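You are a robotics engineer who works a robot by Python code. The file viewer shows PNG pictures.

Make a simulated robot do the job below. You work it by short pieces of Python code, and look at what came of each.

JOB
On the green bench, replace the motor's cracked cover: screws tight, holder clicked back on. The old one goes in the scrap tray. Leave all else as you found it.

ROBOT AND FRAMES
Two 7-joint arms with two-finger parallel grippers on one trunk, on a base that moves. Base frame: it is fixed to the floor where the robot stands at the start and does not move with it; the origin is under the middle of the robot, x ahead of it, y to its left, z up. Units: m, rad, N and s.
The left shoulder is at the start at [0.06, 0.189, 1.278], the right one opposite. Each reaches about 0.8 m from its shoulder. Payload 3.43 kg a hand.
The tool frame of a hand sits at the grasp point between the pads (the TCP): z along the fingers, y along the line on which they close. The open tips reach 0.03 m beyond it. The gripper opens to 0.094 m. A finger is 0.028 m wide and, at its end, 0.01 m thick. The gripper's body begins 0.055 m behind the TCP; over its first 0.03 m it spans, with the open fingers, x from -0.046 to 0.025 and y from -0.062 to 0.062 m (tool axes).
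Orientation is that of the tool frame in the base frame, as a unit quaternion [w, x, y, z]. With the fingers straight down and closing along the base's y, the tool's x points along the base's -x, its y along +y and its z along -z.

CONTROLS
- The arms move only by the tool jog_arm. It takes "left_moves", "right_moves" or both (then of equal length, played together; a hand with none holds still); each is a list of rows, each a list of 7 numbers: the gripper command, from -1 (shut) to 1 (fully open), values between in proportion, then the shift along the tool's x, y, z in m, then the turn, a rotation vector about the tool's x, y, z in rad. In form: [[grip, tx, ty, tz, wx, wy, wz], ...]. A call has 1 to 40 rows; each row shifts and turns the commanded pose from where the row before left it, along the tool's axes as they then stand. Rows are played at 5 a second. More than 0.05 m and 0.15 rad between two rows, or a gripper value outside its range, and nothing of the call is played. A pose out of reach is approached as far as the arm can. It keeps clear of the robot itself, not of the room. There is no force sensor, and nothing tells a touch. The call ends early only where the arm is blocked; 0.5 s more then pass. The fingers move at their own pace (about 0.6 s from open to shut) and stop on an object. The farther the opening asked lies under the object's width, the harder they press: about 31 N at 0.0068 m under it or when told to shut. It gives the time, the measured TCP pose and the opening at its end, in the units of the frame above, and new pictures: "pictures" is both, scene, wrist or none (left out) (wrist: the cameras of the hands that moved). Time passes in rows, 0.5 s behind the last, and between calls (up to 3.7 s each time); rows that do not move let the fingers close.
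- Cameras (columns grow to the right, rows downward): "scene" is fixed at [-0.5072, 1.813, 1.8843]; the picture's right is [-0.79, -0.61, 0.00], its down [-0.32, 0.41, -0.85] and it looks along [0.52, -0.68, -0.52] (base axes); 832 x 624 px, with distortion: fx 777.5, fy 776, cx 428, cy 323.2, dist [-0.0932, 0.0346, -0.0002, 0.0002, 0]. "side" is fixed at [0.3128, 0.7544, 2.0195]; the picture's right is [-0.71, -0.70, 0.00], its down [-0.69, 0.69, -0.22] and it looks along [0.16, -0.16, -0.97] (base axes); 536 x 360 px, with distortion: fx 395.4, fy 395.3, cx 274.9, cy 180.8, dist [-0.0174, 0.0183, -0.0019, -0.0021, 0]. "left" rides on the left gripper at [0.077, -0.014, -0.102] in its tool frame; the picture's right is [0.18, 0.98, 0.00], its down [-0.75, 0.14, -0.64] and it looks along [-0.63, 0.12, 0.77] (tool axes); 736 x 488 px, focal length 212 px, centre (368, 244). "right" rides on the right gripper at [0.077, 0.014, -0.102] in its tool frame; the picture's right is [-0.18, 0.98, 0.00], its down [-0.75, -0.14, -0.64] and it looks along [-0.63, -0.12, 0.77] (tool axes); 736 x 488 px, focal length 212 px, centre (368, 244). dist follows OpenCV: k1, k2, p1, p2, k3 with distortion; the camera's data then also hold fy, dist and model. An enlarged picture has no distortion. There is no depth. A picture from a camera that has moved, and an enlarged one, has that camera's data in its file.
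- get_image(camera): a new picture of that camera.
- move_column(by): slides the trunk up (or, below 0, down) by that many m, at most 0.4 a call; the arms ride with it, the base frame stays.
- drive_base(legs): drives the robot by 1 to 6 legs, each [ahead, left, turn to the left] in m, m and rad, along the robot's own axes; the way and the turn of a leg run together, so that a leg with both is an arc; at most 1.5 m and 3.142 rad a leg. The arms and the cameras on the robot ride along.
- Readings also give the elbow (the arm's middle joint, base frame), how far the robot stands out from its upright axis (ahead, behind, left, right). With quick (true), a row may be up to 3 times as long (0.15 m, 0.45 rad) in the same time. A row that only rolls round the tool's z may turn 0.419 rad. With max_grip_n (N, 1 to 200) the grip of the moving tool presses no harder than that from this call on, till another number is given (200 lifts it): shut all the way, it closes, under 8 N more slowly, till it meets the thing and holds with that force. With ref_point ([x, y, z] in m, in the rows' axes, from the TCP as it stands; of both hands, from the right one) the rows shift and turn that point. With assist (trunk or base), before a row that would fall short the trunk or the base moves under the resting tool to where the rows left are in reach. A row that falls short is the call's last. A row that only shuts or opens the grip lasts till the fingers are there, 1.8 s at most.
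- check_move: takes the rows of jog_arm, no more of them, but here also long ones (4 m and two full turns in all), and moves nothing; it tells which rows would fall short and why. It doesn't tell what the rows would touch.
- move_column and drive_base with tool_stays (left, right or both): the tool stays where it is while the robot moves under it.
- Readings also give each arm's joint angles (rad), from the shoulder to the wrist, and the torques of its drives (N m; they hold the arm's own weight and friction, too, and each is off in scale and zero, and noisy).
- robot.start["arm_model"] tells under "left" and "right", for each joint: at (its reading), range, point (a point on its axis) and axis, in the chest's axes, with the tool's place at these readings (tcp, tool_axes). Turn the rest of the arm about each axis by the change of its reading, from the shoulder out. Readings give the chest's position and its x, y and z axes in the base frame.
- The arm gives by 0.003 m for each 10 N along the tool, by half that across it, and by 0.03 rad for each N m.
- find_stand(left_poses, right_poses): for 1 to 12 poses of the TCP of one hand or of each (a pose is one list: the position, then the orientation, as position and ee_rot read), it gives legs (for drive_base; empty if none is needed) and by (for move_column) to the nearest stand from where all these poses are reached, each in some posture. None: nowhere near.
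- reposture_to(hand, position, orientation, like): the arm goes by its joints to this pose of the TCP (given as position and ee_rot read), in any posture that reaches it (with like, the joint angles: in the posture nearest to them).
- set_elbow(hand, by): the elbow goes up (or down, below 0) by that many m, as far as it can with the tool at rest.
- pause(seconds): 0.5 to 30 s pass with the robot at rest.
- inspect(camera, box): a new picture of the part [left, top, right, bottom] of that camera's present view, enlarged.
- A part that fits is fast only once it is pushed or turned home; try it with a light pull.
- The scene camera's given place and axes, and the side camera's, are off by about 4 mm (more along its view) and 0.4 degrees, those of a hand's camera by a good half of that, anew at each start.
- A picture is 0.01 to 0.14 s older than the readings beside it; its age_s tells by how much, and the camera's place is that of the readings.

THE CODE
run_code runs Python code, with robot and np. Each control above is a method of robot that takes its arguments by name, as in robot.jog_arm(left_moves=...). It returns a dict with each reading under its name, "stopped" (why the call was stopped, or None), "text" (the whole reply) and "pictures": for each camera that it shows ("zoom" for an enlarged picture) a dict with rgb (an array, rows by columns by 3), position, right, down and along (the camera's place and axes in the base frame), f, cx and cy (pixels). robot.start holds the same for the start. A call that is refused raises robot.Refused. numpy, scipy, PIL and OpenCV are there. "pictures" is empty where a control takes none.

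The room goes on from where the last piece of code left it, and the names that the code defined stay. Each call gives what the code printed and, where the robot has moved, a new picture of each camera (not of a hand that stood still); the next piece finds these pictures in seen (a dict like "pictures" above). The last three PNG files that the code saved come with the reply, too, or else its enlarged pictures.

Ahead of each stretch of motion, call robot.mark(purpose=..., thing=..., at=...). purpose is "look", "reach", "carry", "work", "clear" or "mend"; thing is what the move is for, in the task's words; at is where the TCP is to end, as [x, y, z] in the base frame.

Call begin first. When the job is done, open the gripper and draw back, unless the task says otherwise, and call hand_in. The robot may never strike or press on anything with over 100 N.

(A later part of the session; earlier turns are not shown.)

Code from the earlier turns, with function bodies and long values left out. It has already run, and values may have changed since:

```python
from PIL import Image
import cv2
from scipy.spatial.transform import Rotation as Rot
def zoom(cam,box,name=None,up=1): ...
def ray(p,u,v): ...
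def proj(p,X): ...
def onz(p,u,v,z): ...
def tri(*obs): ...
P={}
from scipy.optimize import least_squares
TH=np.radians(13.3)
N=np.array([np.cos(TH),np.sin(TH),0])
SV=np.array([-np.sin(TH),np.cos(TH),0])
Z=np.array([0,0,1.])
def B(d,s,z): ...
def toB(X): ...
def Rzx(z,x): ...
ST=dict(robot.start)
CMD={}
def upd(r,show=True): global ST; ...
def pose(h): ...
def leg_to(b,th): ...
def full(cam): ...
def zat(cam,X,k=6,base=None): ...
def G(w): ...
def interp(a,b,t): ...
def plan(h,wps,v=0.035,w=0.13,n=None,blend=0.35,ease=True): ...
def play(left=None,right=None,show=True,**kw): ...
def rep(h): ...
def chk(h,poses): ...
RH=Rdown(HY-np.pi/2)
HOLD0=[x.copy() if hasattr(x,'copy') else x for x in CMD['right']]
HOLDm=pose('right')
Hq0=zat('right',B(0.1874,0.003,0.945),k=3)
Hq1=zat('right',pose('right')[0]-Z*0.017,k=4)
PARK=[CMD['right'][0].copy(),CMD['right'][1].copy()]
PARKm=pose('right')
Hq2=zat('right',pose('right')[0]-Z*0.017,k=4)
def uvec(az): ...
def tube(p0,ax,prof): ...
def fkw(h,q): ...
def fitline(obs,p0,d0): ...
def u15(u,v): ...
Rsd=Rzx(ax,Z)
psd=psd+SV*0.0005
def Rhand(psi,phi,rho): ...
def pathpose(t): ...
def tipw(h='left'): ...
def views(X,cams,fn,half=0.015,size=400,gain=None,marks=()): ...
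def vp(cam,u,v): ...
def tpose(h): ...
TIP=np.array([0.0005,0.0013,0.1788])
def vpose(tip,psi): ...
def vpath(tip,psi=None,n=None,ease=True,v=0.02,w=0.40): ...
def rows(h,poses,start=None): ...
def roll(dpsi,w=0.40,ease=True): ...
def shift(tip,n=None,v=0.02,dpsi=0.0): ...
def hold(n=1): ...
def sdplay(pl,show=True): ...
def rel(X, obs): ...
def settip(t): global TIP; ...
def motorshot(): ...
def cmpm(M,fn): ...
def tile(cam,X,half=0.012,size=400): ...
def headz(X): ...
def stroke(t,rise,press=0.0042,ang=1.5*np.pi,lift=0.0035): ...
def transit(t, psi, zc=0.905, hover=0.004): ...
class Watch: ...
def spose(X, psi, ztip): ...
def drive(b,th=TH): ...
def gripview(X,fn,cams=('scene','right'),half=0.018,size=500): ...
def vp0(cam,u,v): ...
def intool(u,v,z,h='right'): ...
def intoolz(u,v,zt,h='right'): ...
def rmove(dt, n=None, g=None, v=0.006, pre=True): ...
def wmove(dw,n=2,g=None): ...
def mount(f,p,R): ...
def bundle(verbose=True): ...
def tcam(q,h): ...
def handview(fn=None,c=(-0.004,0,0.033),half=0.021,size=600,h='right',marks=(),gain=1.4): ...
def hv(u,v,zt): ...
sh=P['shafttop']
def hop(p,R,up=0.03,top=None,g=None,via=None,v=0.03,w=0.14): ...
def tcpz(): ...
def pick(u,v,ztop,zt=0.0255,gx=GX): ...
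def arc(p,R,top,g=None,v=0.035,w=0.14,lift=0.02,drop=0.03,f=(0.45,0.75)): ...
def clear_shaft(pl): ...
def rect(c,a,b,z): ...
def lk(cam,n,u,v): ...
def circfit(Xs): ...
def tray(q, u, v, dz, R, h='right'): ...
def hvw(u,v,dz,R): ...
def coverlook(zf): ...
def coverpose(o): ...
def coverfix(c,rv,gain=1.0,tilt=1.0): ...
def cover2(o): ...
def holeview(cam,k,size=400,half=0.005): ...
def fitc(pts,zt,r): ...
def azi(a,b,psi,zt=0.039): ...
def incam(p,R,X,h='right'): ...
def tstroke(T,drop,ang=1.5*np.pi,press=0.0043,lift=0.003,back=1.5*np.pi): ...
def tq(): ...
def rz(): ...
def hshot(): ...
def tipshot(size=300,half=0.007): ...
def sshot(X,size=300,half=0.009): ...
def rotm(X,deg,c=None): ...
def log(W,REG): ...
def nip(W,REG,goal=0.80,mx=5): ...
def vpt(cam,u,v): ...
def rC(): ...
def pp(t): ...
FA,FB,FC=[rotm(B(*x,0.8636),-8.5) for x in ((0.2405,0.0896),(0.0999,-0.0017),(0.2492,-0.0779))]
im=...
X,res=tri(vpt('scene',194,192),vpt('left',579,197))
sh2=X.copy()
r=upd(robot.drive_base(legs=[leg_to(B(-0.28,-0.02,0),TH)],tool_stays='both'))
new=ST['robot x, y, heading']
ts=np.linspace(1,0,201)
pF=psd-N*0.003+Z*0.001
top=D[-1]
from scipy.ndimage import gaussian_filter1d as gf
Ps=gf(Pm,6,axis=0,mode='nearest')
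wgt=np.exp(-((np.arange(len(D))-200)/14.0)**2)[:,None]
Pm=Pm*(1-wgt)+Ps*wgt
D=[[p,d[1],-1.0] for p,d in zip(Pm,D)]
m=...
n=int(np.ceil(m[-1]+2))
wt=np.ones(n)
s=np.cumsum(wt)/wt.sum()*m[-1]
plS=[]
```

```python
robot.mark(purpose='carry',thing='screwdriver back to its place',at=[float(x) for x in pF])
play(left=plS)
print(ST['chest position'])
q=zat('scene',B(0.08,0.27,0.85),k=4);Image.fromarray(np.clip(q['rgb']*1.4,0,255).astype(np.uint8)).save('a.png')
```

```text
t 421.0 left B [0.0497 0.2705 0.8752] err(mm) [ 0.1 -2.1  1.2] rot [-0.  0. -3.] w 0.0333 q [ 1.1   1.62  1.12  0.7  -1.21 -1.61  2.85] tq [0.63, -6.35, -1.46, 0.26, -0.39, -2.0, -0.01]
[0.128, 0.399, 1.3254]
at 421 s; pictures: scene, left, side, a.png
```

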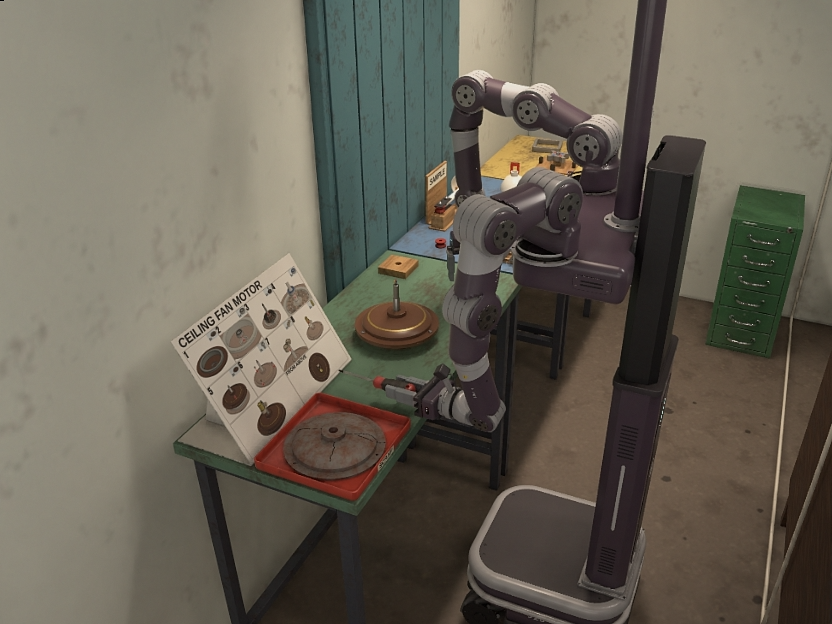

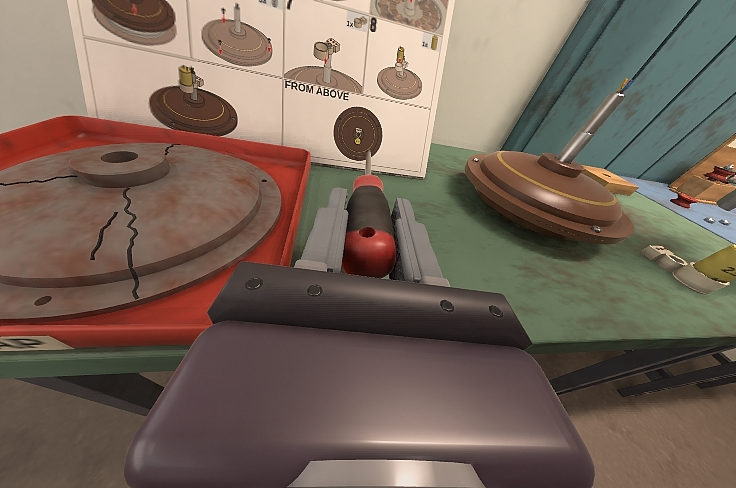

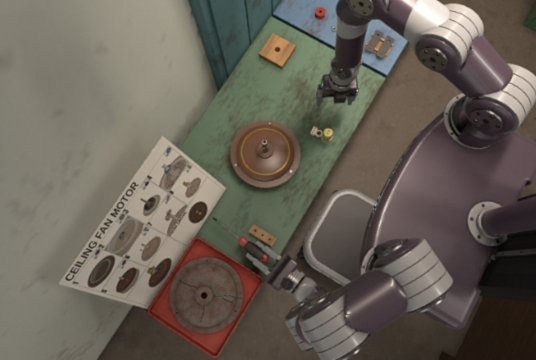

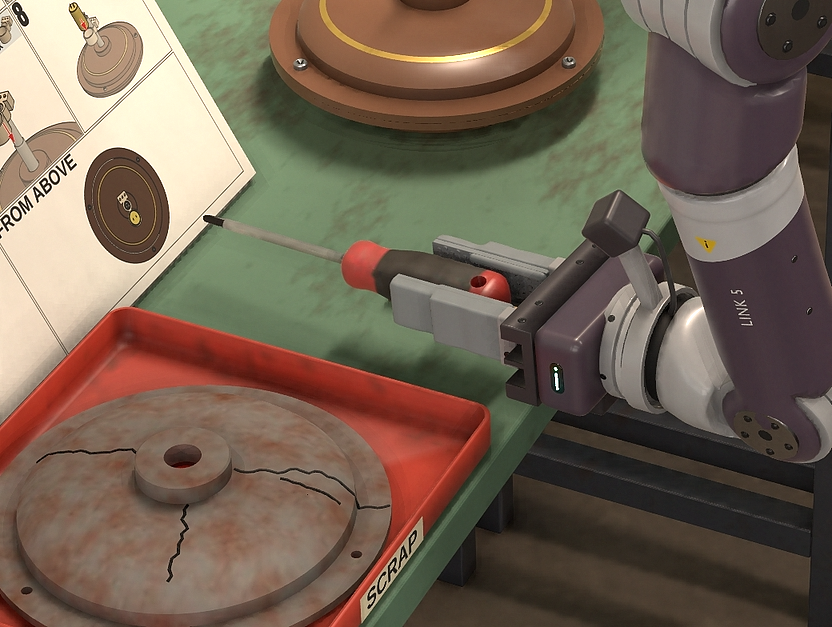

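```python
pF2=pF+SV*0.002+Z*0.0003
p0=CMD['left'][0]
pl=[[p0+(pF2-p0)*u+SV*0.002*(1-u),Rsd,-1.0] for u in (0.2,0.5,0.76,0.92,1.0)]
chk('left',pl)
play(left=pl);print(ST['chest position'])
q=zat('scene',B(0.11,0.265,0.835),k=5);Image.fromarray(np.clip(q['rgb']*1.5,0,255).astype(np.uint8)).save('a.png')
```

```text
every row is in reach
t 422.4 left B [0.0492 0.2736 0.8401] err(mm) [-0.4 -1.   0.8] rot [-0.  0. -3.] w 0.0333 q [ 1.1   1.82  0.98  0.58 -1.22 -1.59  2.91] tq [0.2, -6.4, -1.43, -0.14, -0.21, -2.08, 0.01]
[0.1278, 0.3991, 1.3254]
at 422 s; pictures: scene, left, side, a.png
```

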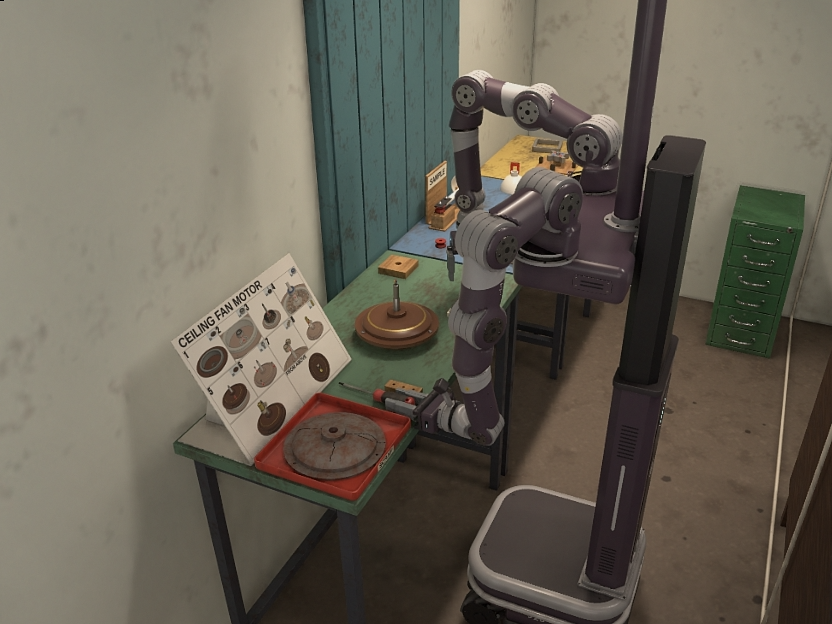

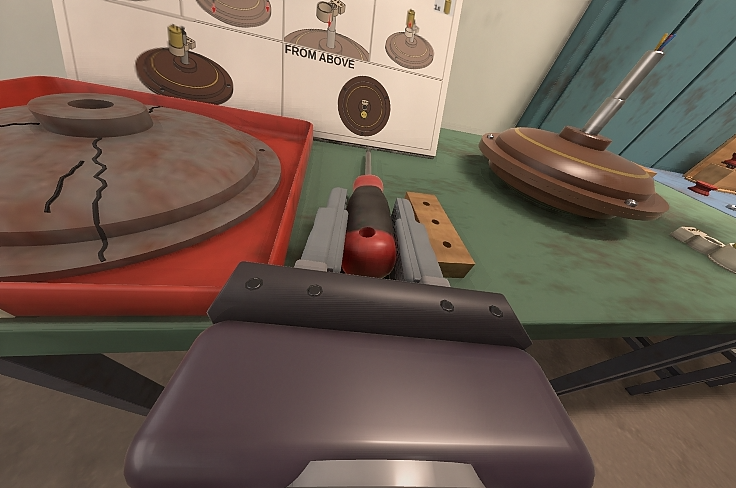

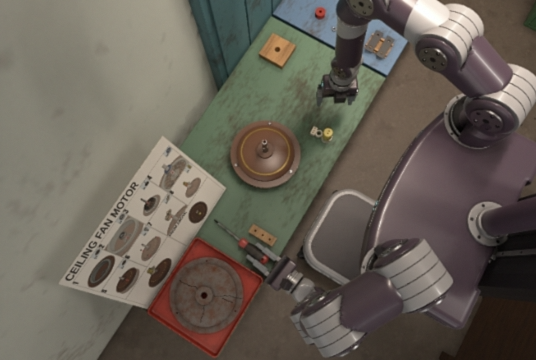

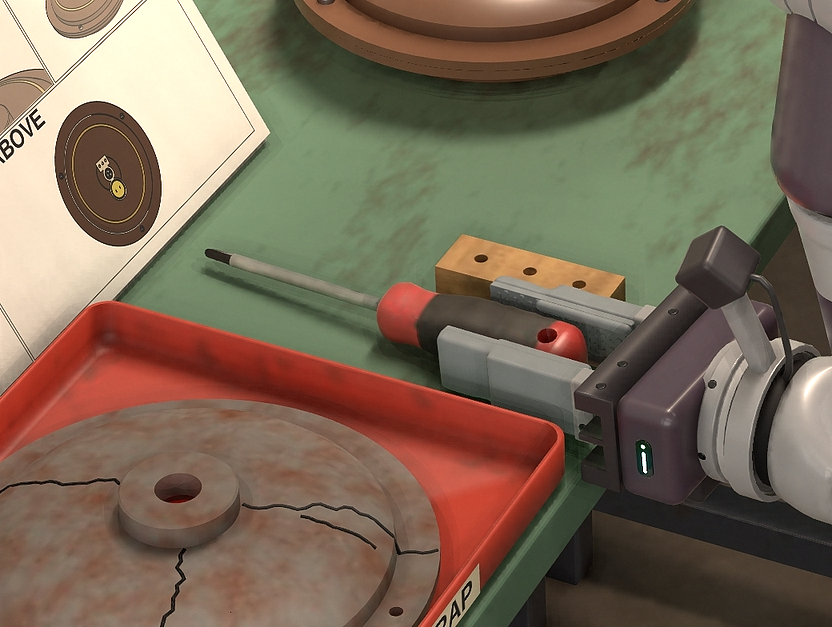

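```python
p0=CMD['left'][0];pe=p0+Z*0.10-N*0.05+SV*0.03
robot.mark(purpose='clear',thing='screwdriver',at=[float(x) for x in pe])
play(left=[[p0,Rsd,G(0.042)]])
q=zat('scene',B(0.11,0.265,0.835),k=5);Image.fromarray(np.clip(q['rgb']*1.5,0,255).astype(np.uint8)).save('a.png')
pl=plan('left',[(p0+Z*0.045-N*0.006,None,None),(pe,None,G(0.07))],v=0.025,blend=0.35)
for a in pl: print(toB(a[0]),round(a[2],2))
chk('left',pl)
```

```text
t 422.9 left B [0.0492 0.2737 0.8403] err(mm) [-0.3 -0.9  1. ] rot [-2.  3. -4.] w 0.0421 q [ 1.1   1.82  0.99  0.59 -1.22 -1.59  2.91] tq [0.34, -5.93, -1.65, -0.09, -0.22, -1.78, 0.0]
[0.0485 0.2745 0.8471] -0.11
[0.0463 0.2745 0.8636] -0.11
[0.0398 0.2774 0.886 ] -0.05
[0.0273 0.2856 0.9046] 0.11
[0.0136 0.2949 0.9217] 0.3
[0.004  0.3014 0.9336] 0.43
[-0.0005  0.3045  0.9393] 0.49
every row is in reach
at 423 s; pictures: scene, left, side, a.png
```

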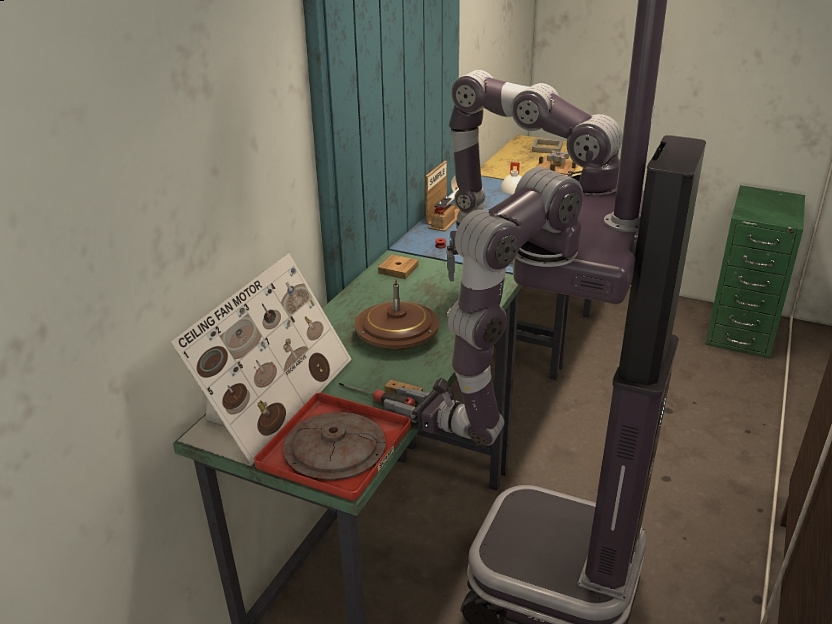

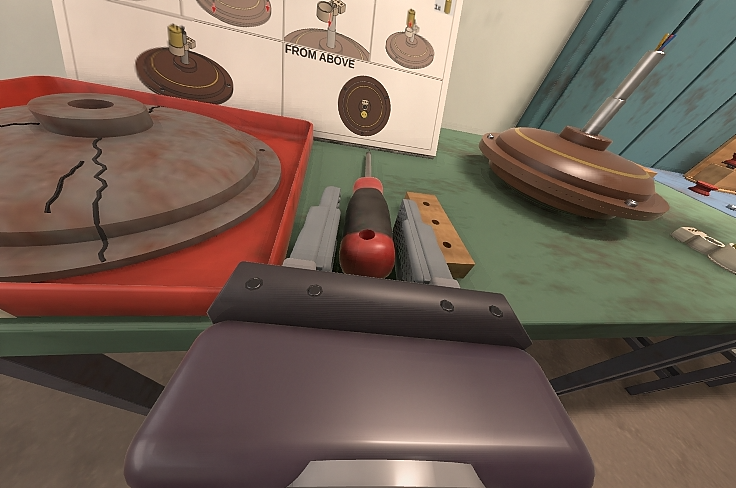

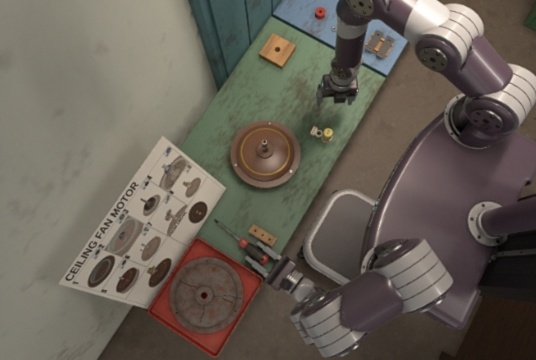

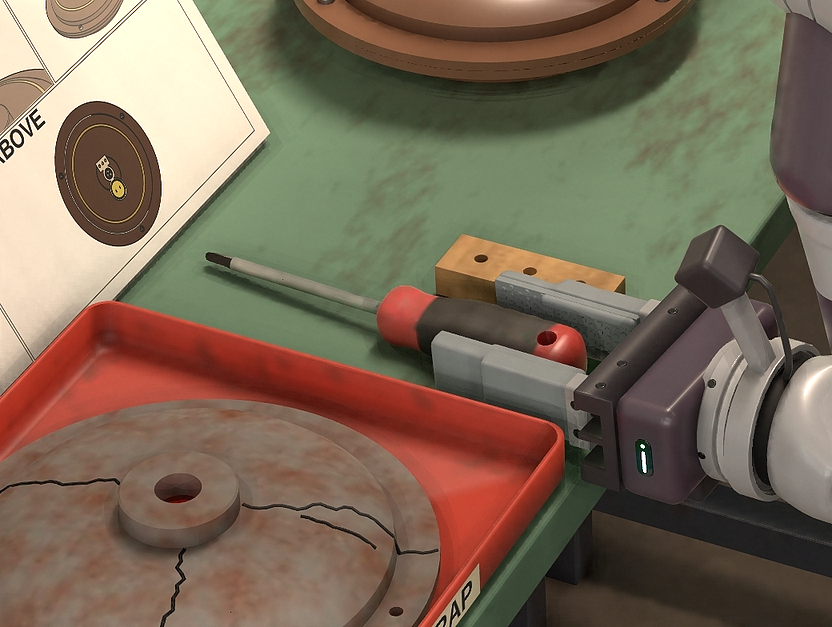

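```python
play(left=pl);rep('right');print(ST['chest position'])
print('PARK',toB(PARK[0]) if not isinstance(PARK,np.ndarray) else toB(PARK),'PARKm',toB(PARKm[0]) if not isinstance(PARKm,np.ndarray) else toB(PARKm))
print('HOLD0',toB(HOLD0[0]) if not isinstance(HOLD0,np.ndarray) else toB(HOLD0),'HOLDm',toB(HOLDm[0]) if not isinstance(HOLDm,np.ndarray) else toB(HOLDm))
x=RH[:,0];print(np.degrees(np.arctan2(x@SV,x@N)))
HP=B(0.087,-0.151,0.84)
views(HP,['scene','side','right'],'a.png',size=450,half=0.05)
Image.fromarray(np.hstack([Hq0['rgb'],Hq1['rgb']])).save('b.png');Image.fromarray(Hq2['rgb']).save('c.png')
```

```text
t 425.1 left B [-0.0003  0.3057  0.9384] err(mm) [ 0.2  1.2 -0.9] rot [-6. -0. -5.] w 0.0707 q [ 1.48  1.29  1.23  0.96 -1.58 -1.5   2.8 ] tq [0.54, -6.79, -2.12, 0.94, -0.32, -1.64, -0.05]
t 425.1 right B [ 0.0984 -0.2403  0.9206] err(mm) [-1.6 -0.3  0.6] rot [3. 3. 9.] w 0.084 q [ 0.11  1.19  0.07  1.98 -0.03 -0.1  -2.23] tq [0.07, -10.31, -4.84, -1.34, 0.09, 0.04, 0.13]
[0.1275, 0.3991, 1.3254]
PARK [ 0.085  -0.15    0.8499] PARKm [ 0.0838 -0.151   0.8507]
HOLD0 [0.1885 0.0034 0.9607] HOLDm [0.1866 0.0034 0.9622]
93.20000000000002
at 425 s; pictures: scene, left, side, a.png, b.png, c.png
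```

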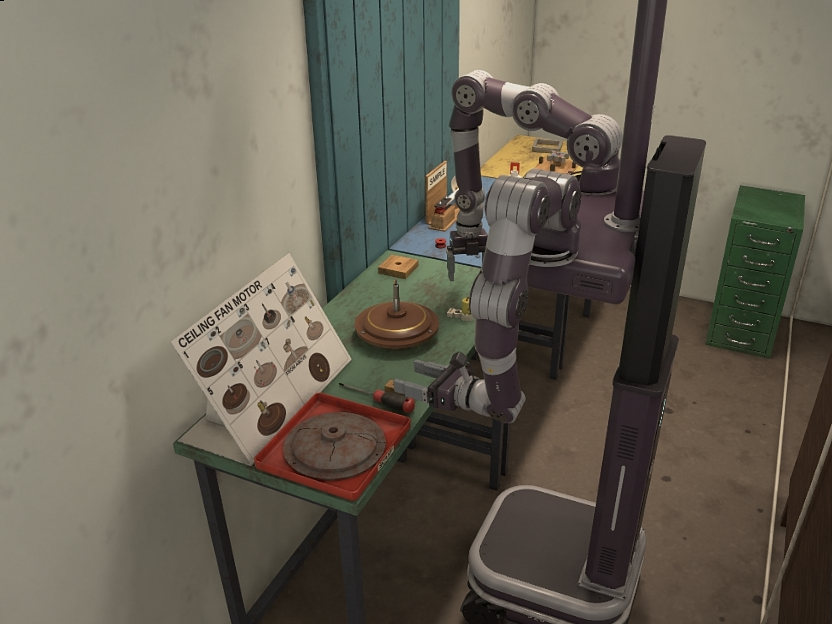

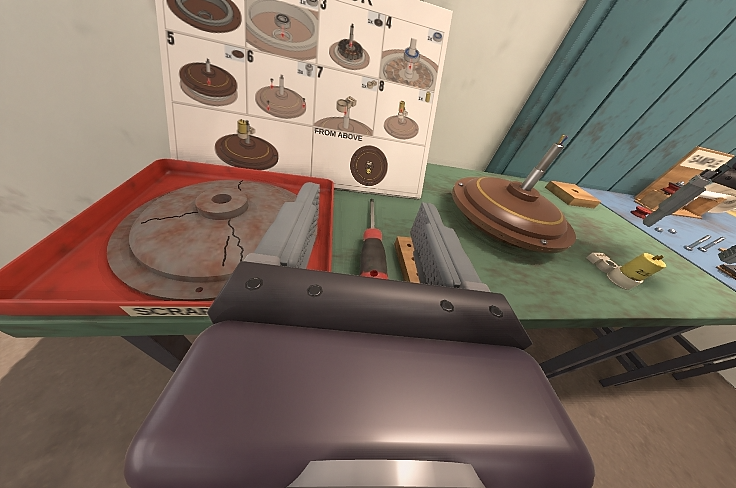

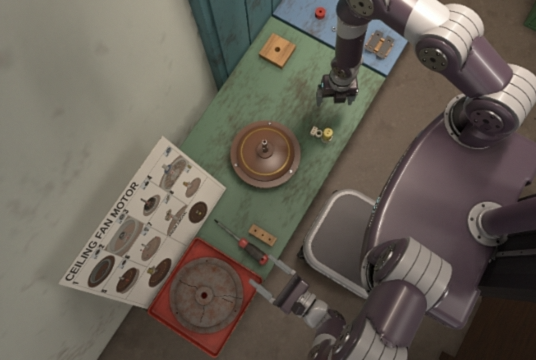

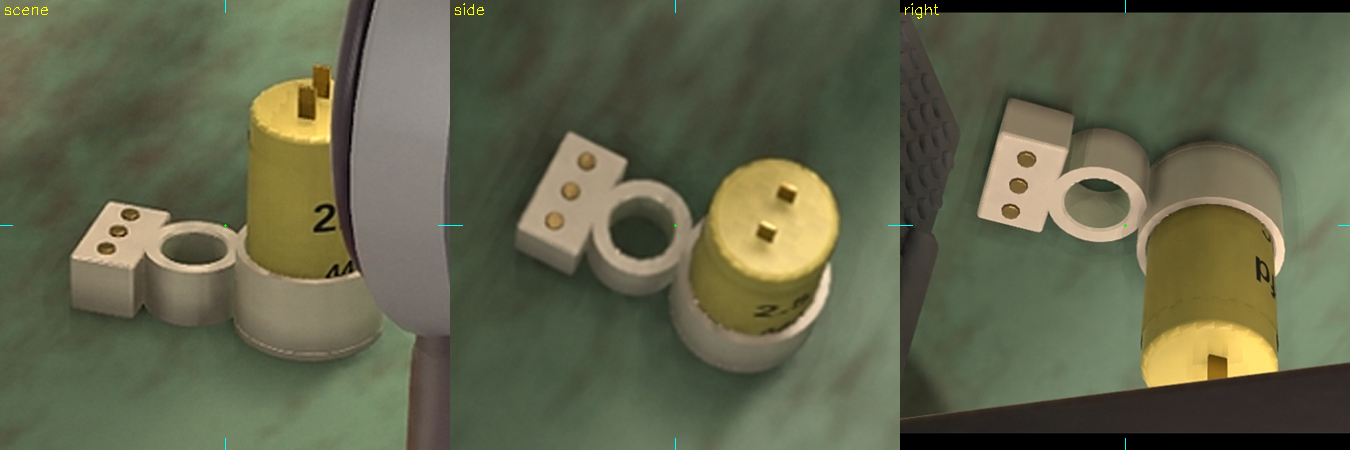

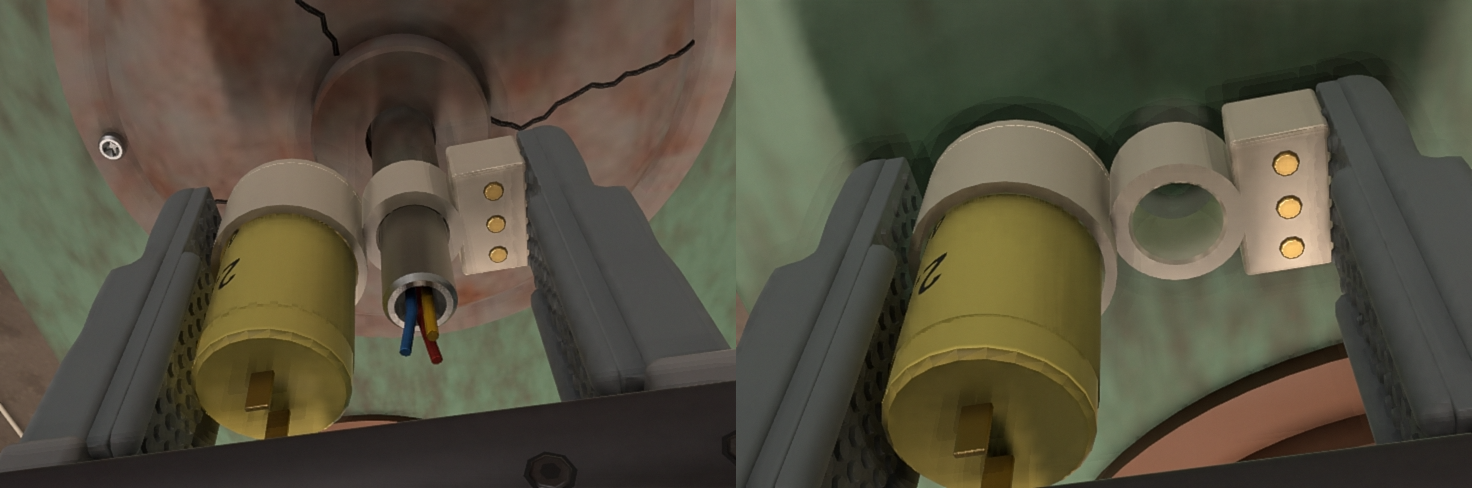

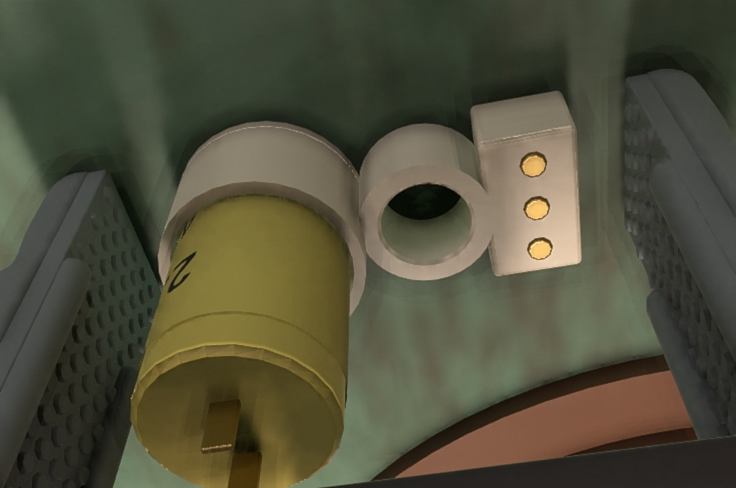

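```python
obs={'ring':((194,242),(641,222),(1098,204)),'t1':((130,215),(586,160),(1026,159)),'t2':((118,231),(570,190),(1018,185)),'t3':((106,248),(555,220),(1011,211))}
HL={}
for k,(a,b,c) in obs.items():
    X,res=tri(vpt('scene',*a),vpt('side',*b),vpt('right',*c));HL[k]=X;print(k,toB(X),res)
d=HL['t3']-HL['t1'];print('row heading',np.degrees(np.arctan2(d@SV,d@N)));d=HL['t2']-HL['ring'];print('axis',np.degrees(np.arctan2(d@SV,d@N)),np.linalg.norm(d))
print('orig',[toB(P[k]) for k in ('term1','term2','term3')])
# in the first grip (picture Hq1): ring and terminals in the tool frame
t=tcam(Hq1,'right')
def tz(t,u,v,z):
    o,d=ray(t,u,v);return o+d*(z-o[2])/d[2]
for nm,(u,v) in {'ring':(1176-736,222),'t2':(1289-736,208)}.items(): print(nm,tz(t,u,v,0.0168)*1000)
```

```text
ring [ 0.0937 -0.1497  0.8346] [0.0, 0.0004, 0.0004]
t1 [ 0.1118 -0.1559  0.8342] [0.0002, 0.0002, 0.0001]
t2 [ 0.1114 -0.148   0.8343] [0.0001, 0.0001, 0.0001]
t3 [ 0.1108 -0.14    0.8344] [0.0001, 0.0001, 0.0001]
row heading 93.83085545465711
axis 5.5908454894379895 0.01777718441267826
orig [array([0.214 , 0.0124, 0.9454]), array([0.2145, 0.0045, 0.9455]), array([ 0.2149, -0.0035,  0.9454])]
ring [ 0.3198  9.2118 16.8   ]
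t2 [-0.4377 27.4677 16.8   ]
at 425 s; pictures: none, as the robot has not moved
```

```python
ax=uvec(np.radians(4.2));RG=Rzx(-Z,uvec(np.radians(274.2)))
gc=HL['ring']-ax*0.0093;gc[2]=0.852
RO2=N*0.0016+SV*0.0006-Z*0.0008
pg=gc+RO2
pl=plan('right',[(np.r_[pg[:2],0.925],RG,None),(pg+Z*0.022,None,None)],v=0.022,blend=0.4)
for a in pl: print(toB(a[0]),round(np.degrees(np.arctan2(a[1][:,0]@SV,a[1][:,0]@N))%360))
chk('right',pl)
robot.mark(purpose='reach',thing='holder',at=[float(x) for x in pg])
play(right=pl,max_grip_n=200)
handview('a.png',c=(0,0,0.035),half=0.055,size=700,gain=1.3)
```

```text
[ 0.0991 -0.2339  0.9203] 301
[ 0.097  -0.2209  0.9211] 297
[ 0.0942 -0.2024  0.9221] 291
[ 0.0913 -0.1839  0.9231] 285
[ 0.0885 -0.1655  0.9217] 279
[ 0.0862 -0.151   0.9111] 275
[ 0.086  -0.1498  0.8925] 274
[ 0.086  -0.1498  0.8794] 274
[ 0.086  -0.1498  0.8732] 274
every row is in reach
t 428.1 right B [ 0.0831 -0.1521  0.8733] err(mm) [-3.  -2.3  0.1] rot [ 4.  5. 10.] w 0.084 q [-0.18  1.32  0.12  1.87 -0.04 -0.17 -1.44] tq [-0.35, -10.35, -4.71, -0.93, 0.18, -0.04, 0.13]
at 428 s; pictures: scene, right, side, a.png
```

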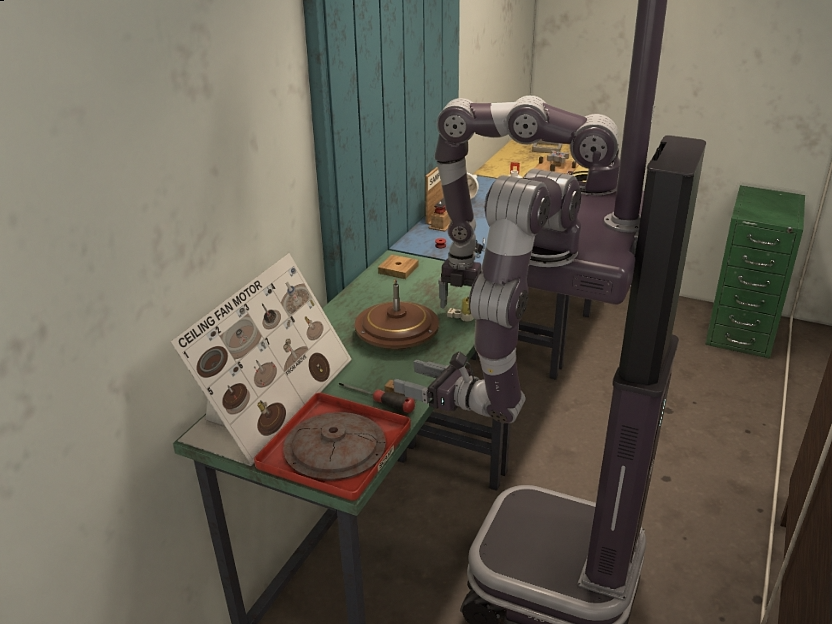

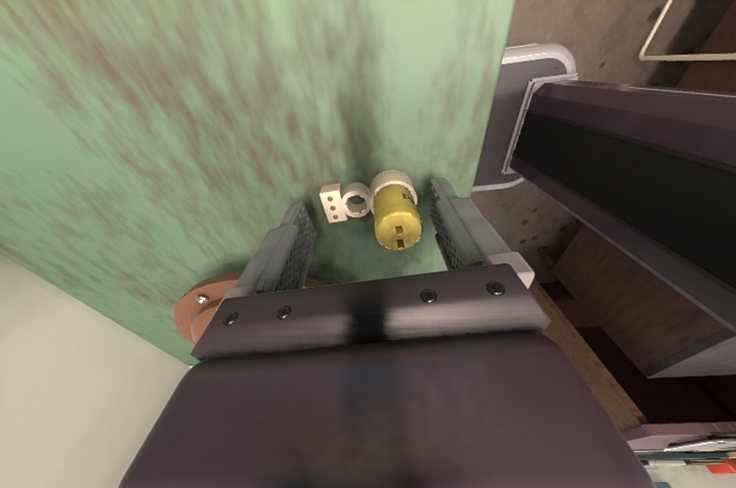

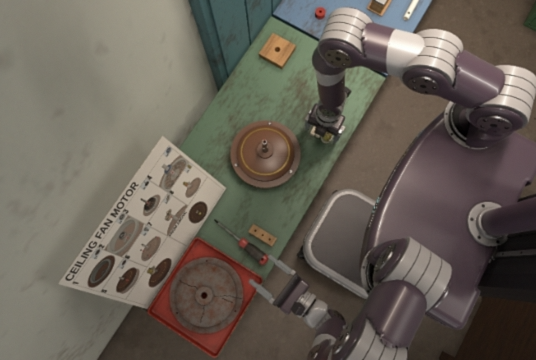

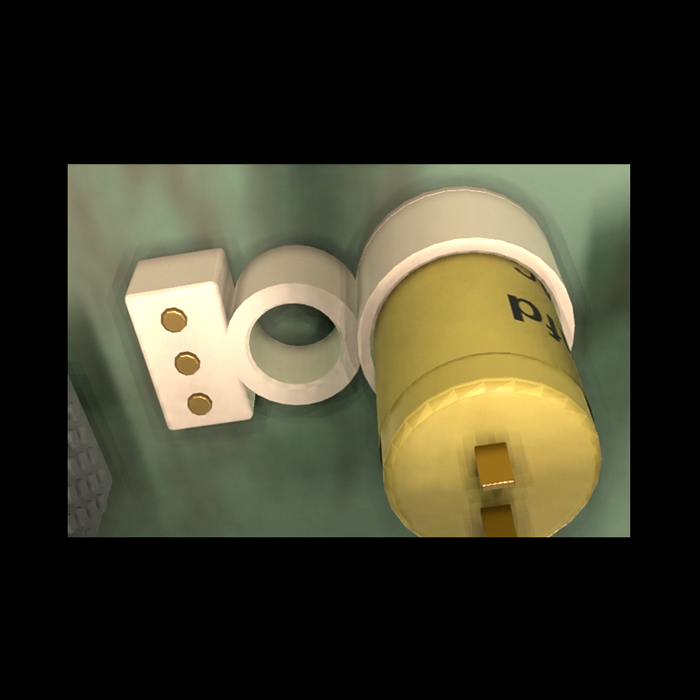

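```python
zt=pose('right')[0][2]+0.0003-0.8345
r_=hv(294,345,zt);t1=hv(174,319,zt);t2=hv(187,363,zt);t3=hv(199,403,zt)
print(zt,r_*1000,t1*1000,t2*1000,t3*1000)
print('row',np.degrees(np.arctan2((t1-t3)[1],(t1-t3)[0])),'axis',np.degrees(np.arctan2((r_-t2)[0],(r_-t2)[1])),np.linalg.norm(t1-t3),np.linalg.norm(r_-t2))
print('bore',np.linalg.norm(hv(248,350,zt)-hv(341,341,zt)),'outer',np.linalg.norm(hv(228,352,zt)-hv(359,338,zt)))
```

```text
0.03909999999999991 [ 0.1818 -9.0687 39.1   ] [  8.2404 -26.7029  39.1   ] [  0.1958 -26.9884  39.1   ] [ -7.6002 -27.2348  39.1   ]
row 1.9231454695754766 axis -0.04494214375586435 0.015849520192849235 0.017919649490169737
bore 0.015155303269800842 outer 0.021377355597813574
at 428 s; pictures: none, as the robot has not moved
```

```python
p0,R0,g=CMD['right'];dz=zt-0.0176
pl=[[p0-Z*dz*u,R0,g] for u in (0.3,0.65,0.9,1.0)]
play(right=pl+[[pl[-1][0],R0,-1.0]])
def holdshot(fn=None):
    c=np.array([0,-0.004,0.022]);f=tcam(full('right'),'right');u,v=proj(f,c);w,hh=736/9,488/9
    q=zoom('right',[round(u-w),round(v-hh),round(u+w),round(v+hh)]);q['tc']=tcam(q,'right')
    if fn: Image.fromarray(np.clip(q['rgb']*1.3,0,255).astype(np.uint8)).save(fn)
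    return q
Hg0=holdshot('a.png')
```

```text
t 430.0 right B [ 0.0848 -0.1516  0.8521] err(mm) [-1.2 -1.9  0.4] rot [2. 6. 3.] w 0.0679 q [-0.18  1.39  0.12  1.81 -0.04 -0.17 -1.43] tq [-0.17, -10.51, -4.57, -1.2, 0.12, -0.01, 0.1]
at 430 s; pictures: scene, right, side, a.png
```

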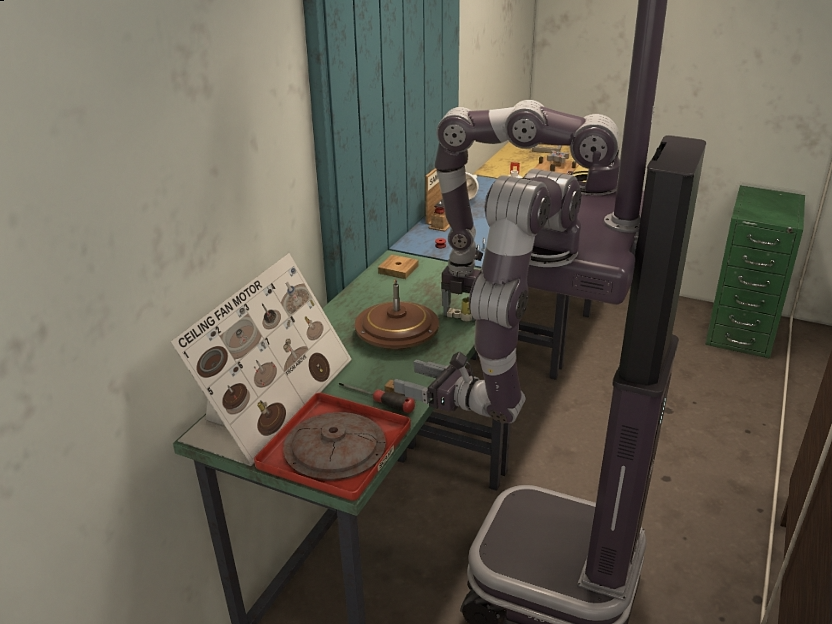

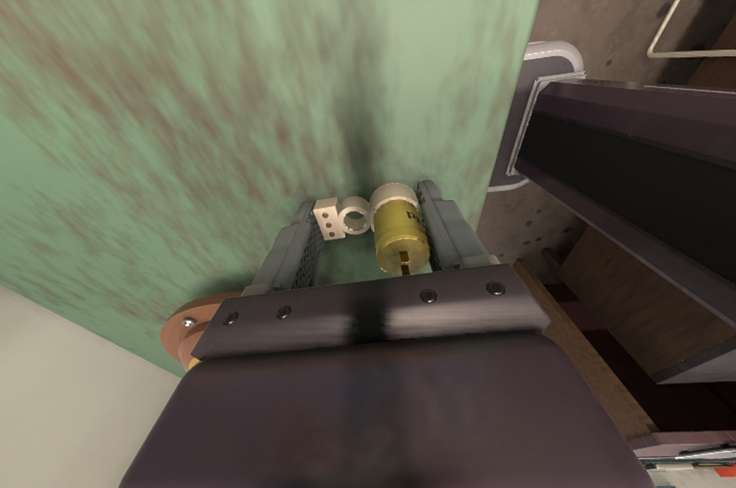

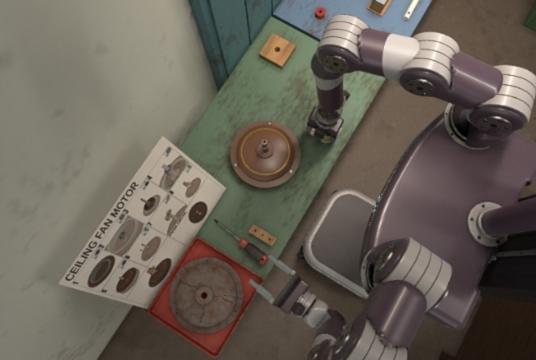

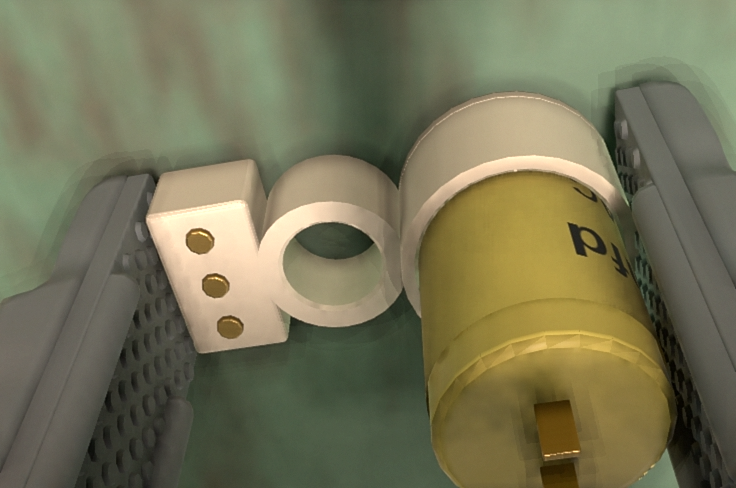

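```python
RING=tz(Hg0['tc'],333,264,0.0176);print(RING*1000,tz(Hg0['tc'],215,285,0.0176)*1000)
RS=Rzx(-Z,uvec(np.radians(264.7)))
RO2=N*0.0018+SV*0.0018-Z*0.0004
ph=np.r_[sh2[:2],1.024]-RS@np.r_[RING[:2],0]+RO2
p0,R0,g=CMD['right']
pl=plan('right',[(p0+Z*0.07,None,None),(np.r_[(p0+(ph-p0)*0.45)[:2],1.045],RS,None),(ph+Z*0.022,None,None),(ph,None,None)],v=0.025,blend=0.45)
for a in pl: print(toB(a[0]),round(np.linalg.norm((a[0]-sh2)[:2]),3))
chk('right',pl)
```

```text
[ 0.1263 -9.0783 17.6   ] [ -0.2467 -27.2967  17.6   ]
[ 0.086  -0.1498  0.8594] 0.188
[ 0.086  -0.1498  0.8756] 0.188
[ 0.0864 -0.1492  0.8987] 0.188
[ 0.0898 -0.1442  0.921 ] 0.181
[ 0.0952 -0.1362  0.9421] 0.172
[ 0.1017 -0.1267  0.9622] 0.16
[ 0.1089 -0.1161  0.9816] 0.148
[ 0.1164 -0.105   1.0005] 0.134
[ 0.125  -0.0923  1.0178] 0.119
[ 0.1352 -0.0773  1.0322] 0.101
[ 0.147 -0.06   1.042] 0.08
[ 0.1598 -0.0411  1.0453] 0.057
[ 0.1728 -0.0219  1.0451] 0.034
[ 0.1857 -0.0029  1.0424] 0.013
[0.1906 0.0043 1.0313] 0.008
[0.1906 0.0043 1.0236] 0.008
every row is in reach
at 430 s; pictures: scene, side
```

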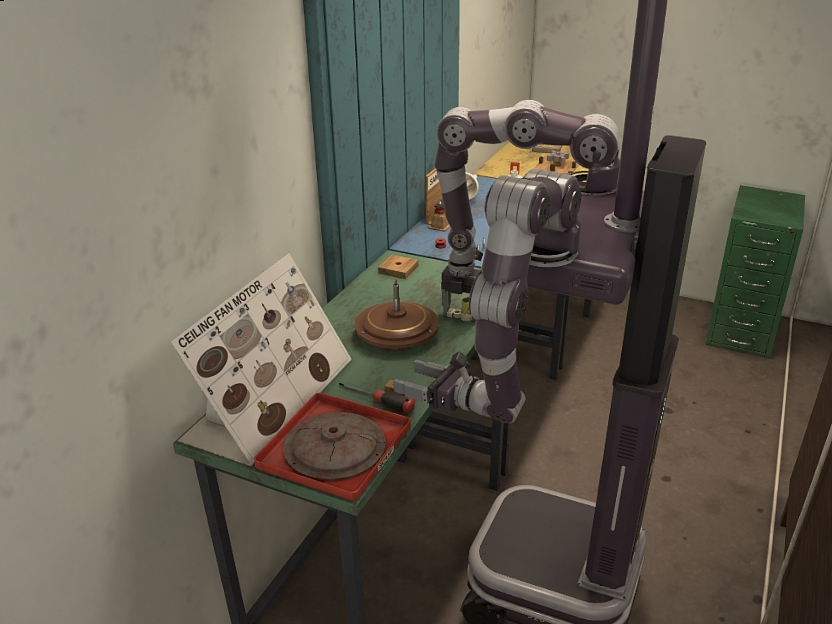

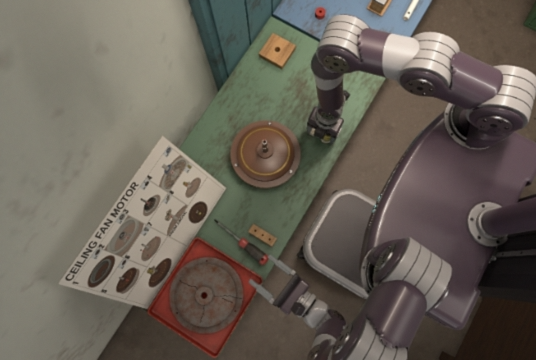

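```python
robot.mark(purpose='carry',thing='holder onto the shaft',at=[float(x) for x in ph])
play(right=pl)
Hg1=holdshot('a.png')
XR=sh2+Z*0.018
views(XR,['scene','left'],'b.png',size=550,half=0.03)
```

```text
t 433.8 right B [0.1876 0.0036 1.0255] err(mm) [-3.  -0.8  1.9] rot [3. 3. 8.] w 0.0679 q [-0.47  1.1  -0.09  1.63  0.01  0.49 -1.02] tq [-0.12, -12.69, -7.55, -3.67, 0.05, 0.02, 0.14]
at 434 s; pictures: scene, right, side, a.png, b.png
```

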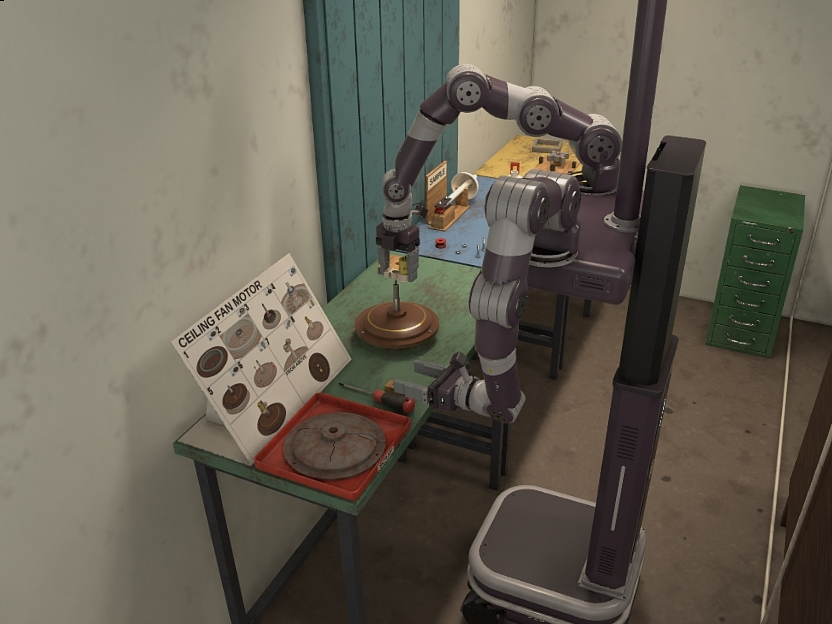

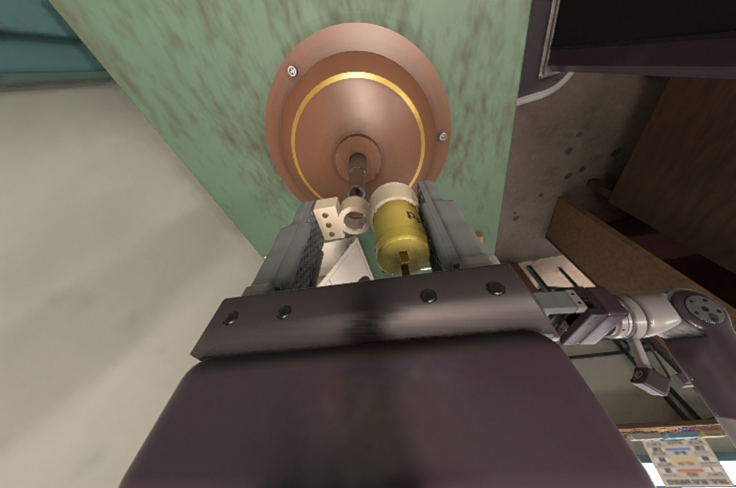

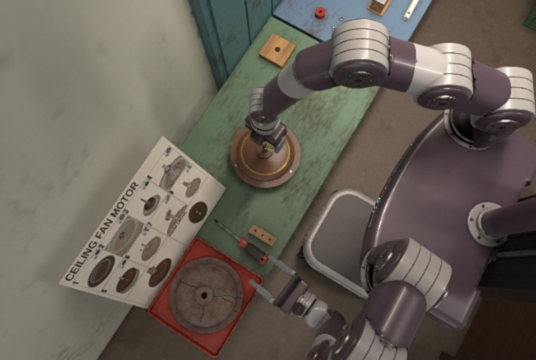

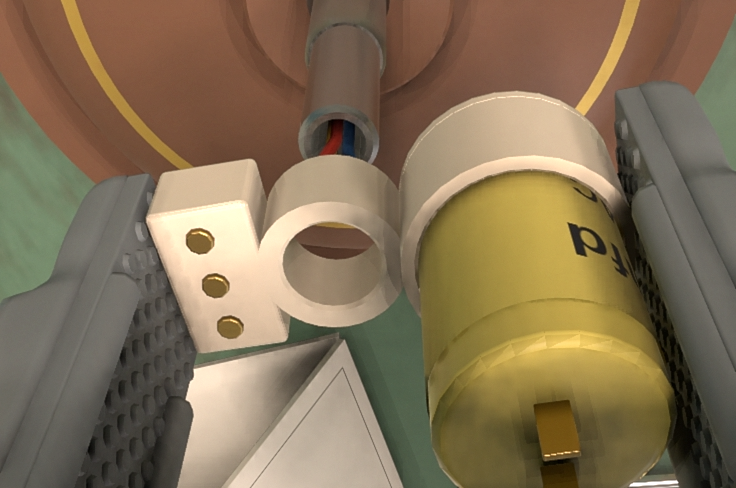

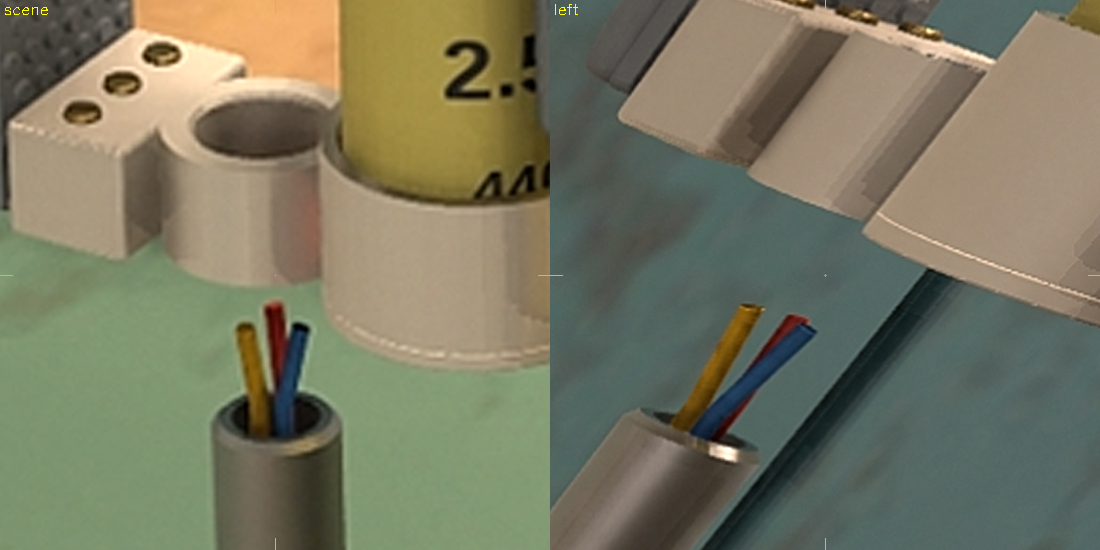

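```python
def fitq(t,pts,z,r=None):
    X=np.array([tz(t,u,v,z) for u,v in pts])[:,:2]
    s=least_squares(lambda c:np.linalg.norm(X-c[:2],axis=1)-(c[2] if r is None else r),np.r_[X.mean(0)-[0.003,0],0.007],x_scale=0.001);print('c',np.round(s.x*1000,2),'res',np.round(s.fun*1000,2));return s.x
big=cv2.resize(np.clip(Hg1['rgb'][60:340,240:440]*1.4,0,255).astype(np.uint8),None,fx=3,fy=3,interpolation=cv2.INTER_CUBIC);Image.fromarray(big).save('a.png')
zs=1.025-0.9687
fitq(Hg1['tc'],[(298,140),(303,120),(320,109),(340,106),(362,112),(376,128),(380,145)],zs+0.001)
a=onz(*vpt('scene',265,127),1.025-0.0176);b=onz(*vpt('scene',278,418),0.9687);print('scene ring',toB(a),'shaft',toB(b))
p,R=pose('right');print('ring by reading',toB(p+R@RING))
```

```text
c [ -0.4  -10.05   7.43] res [-0.13  0.26 -0.07 -0.15  0.08  0.01  0.  ]
scene ring [0.196  0.0064 1.0074] shaft [0.198  0.0015 0.9687]
ring by reading [0.1966 0.0027 1.0079]
at 434 s; pictures: a.png
```

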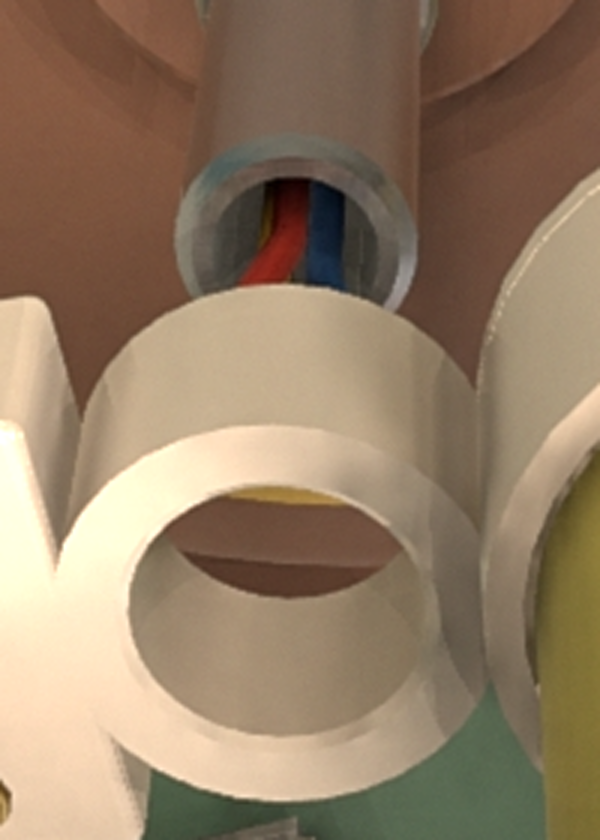

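```python
Xs,r1=tri(vpt('scene',278,418),vpt('left',699,433));X2,r2=tri(vpt('scene',122,83),vpt('left',857,15));X3,r3=tri(vpt('scene',82,111),vpt('left',922,33))
print(toB(Xs),r1,toB(X2),r2,toB(X3),r3)
p,R=pose('right');print('t2 - shaft in tool',R.T@(X2-Xs)*1000)
T2=tz(Hg1['tc'],215,285,0.0176);print('shaft in tool from this',(T2-R.T@(X2-Xs))*1000)
for z in (0.054,0.0555,0.057,0.0585): fitq(Hg1['tc'],[(298.5,140),(303,120),(320,108.5),(340,105.5),(362,112),(375,127),(379,145)],z)
```

```text
[0.1971 0.0029 0.9698] [0.0002, 0.0002] [0.2148 0.003  1.0074] [0.0002, 0.0002] [ 0.217  -0.0016  1.0047] [0.0057, 0.0057]
t2 - shaft in tool [ -1.714  -17.5592 -37.6412]
shaft in tool from this [ 1.4674 -9.7375 55.2412]
c [ 1.41 -9.54  7.13] res [-0.13  0.24 -0.06 -0.13  0.06  0.01  0.01]
c [ 0.69 -9.77  7.2 ] res [-0.13  0.24 -0.06 -0.13  0.07  0.01  0.01]
c [ -0.03 -10.     7.27] res [-0.13  0.24 -0.06 -0.13  0.07  0.01  0.01]
c [ -0.75 -10.22   7.34] res [-0.13  0.25 -0.06 -0.13  0.07  0.01  0.01]
at 434 s; pictures: none, as the robot has not moved
```

```python
p0,R0,g=CMD['right'];d=R0@np.array([0.0010,-0.00065,0])
pl=[[p0+d-Z*0.021*u,R0,g] for u in (0.12,0.4,0.7,0.9,1.0)]
play(right=pl)
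Hg2=holdshot('a.png')
views(sh2+Z*0.006,['scene','left'],'b.png',size=550,half=0.024)
```

```text
t 435.1 right B [0.1894 0.0023 1.0028] err(mm) [-1.7 -1.   0.2] rot [3. 3. 8.] w 0.0679 q [-0.47  1.15 -0.07  1.6   0.01  0.47 -1.02] tq [-0.21, -12.93, -7.3, -3.54, 0.06, -0.02, 0.14]
at 435 s; pictures: scene, right, side, a.png, b.png
```

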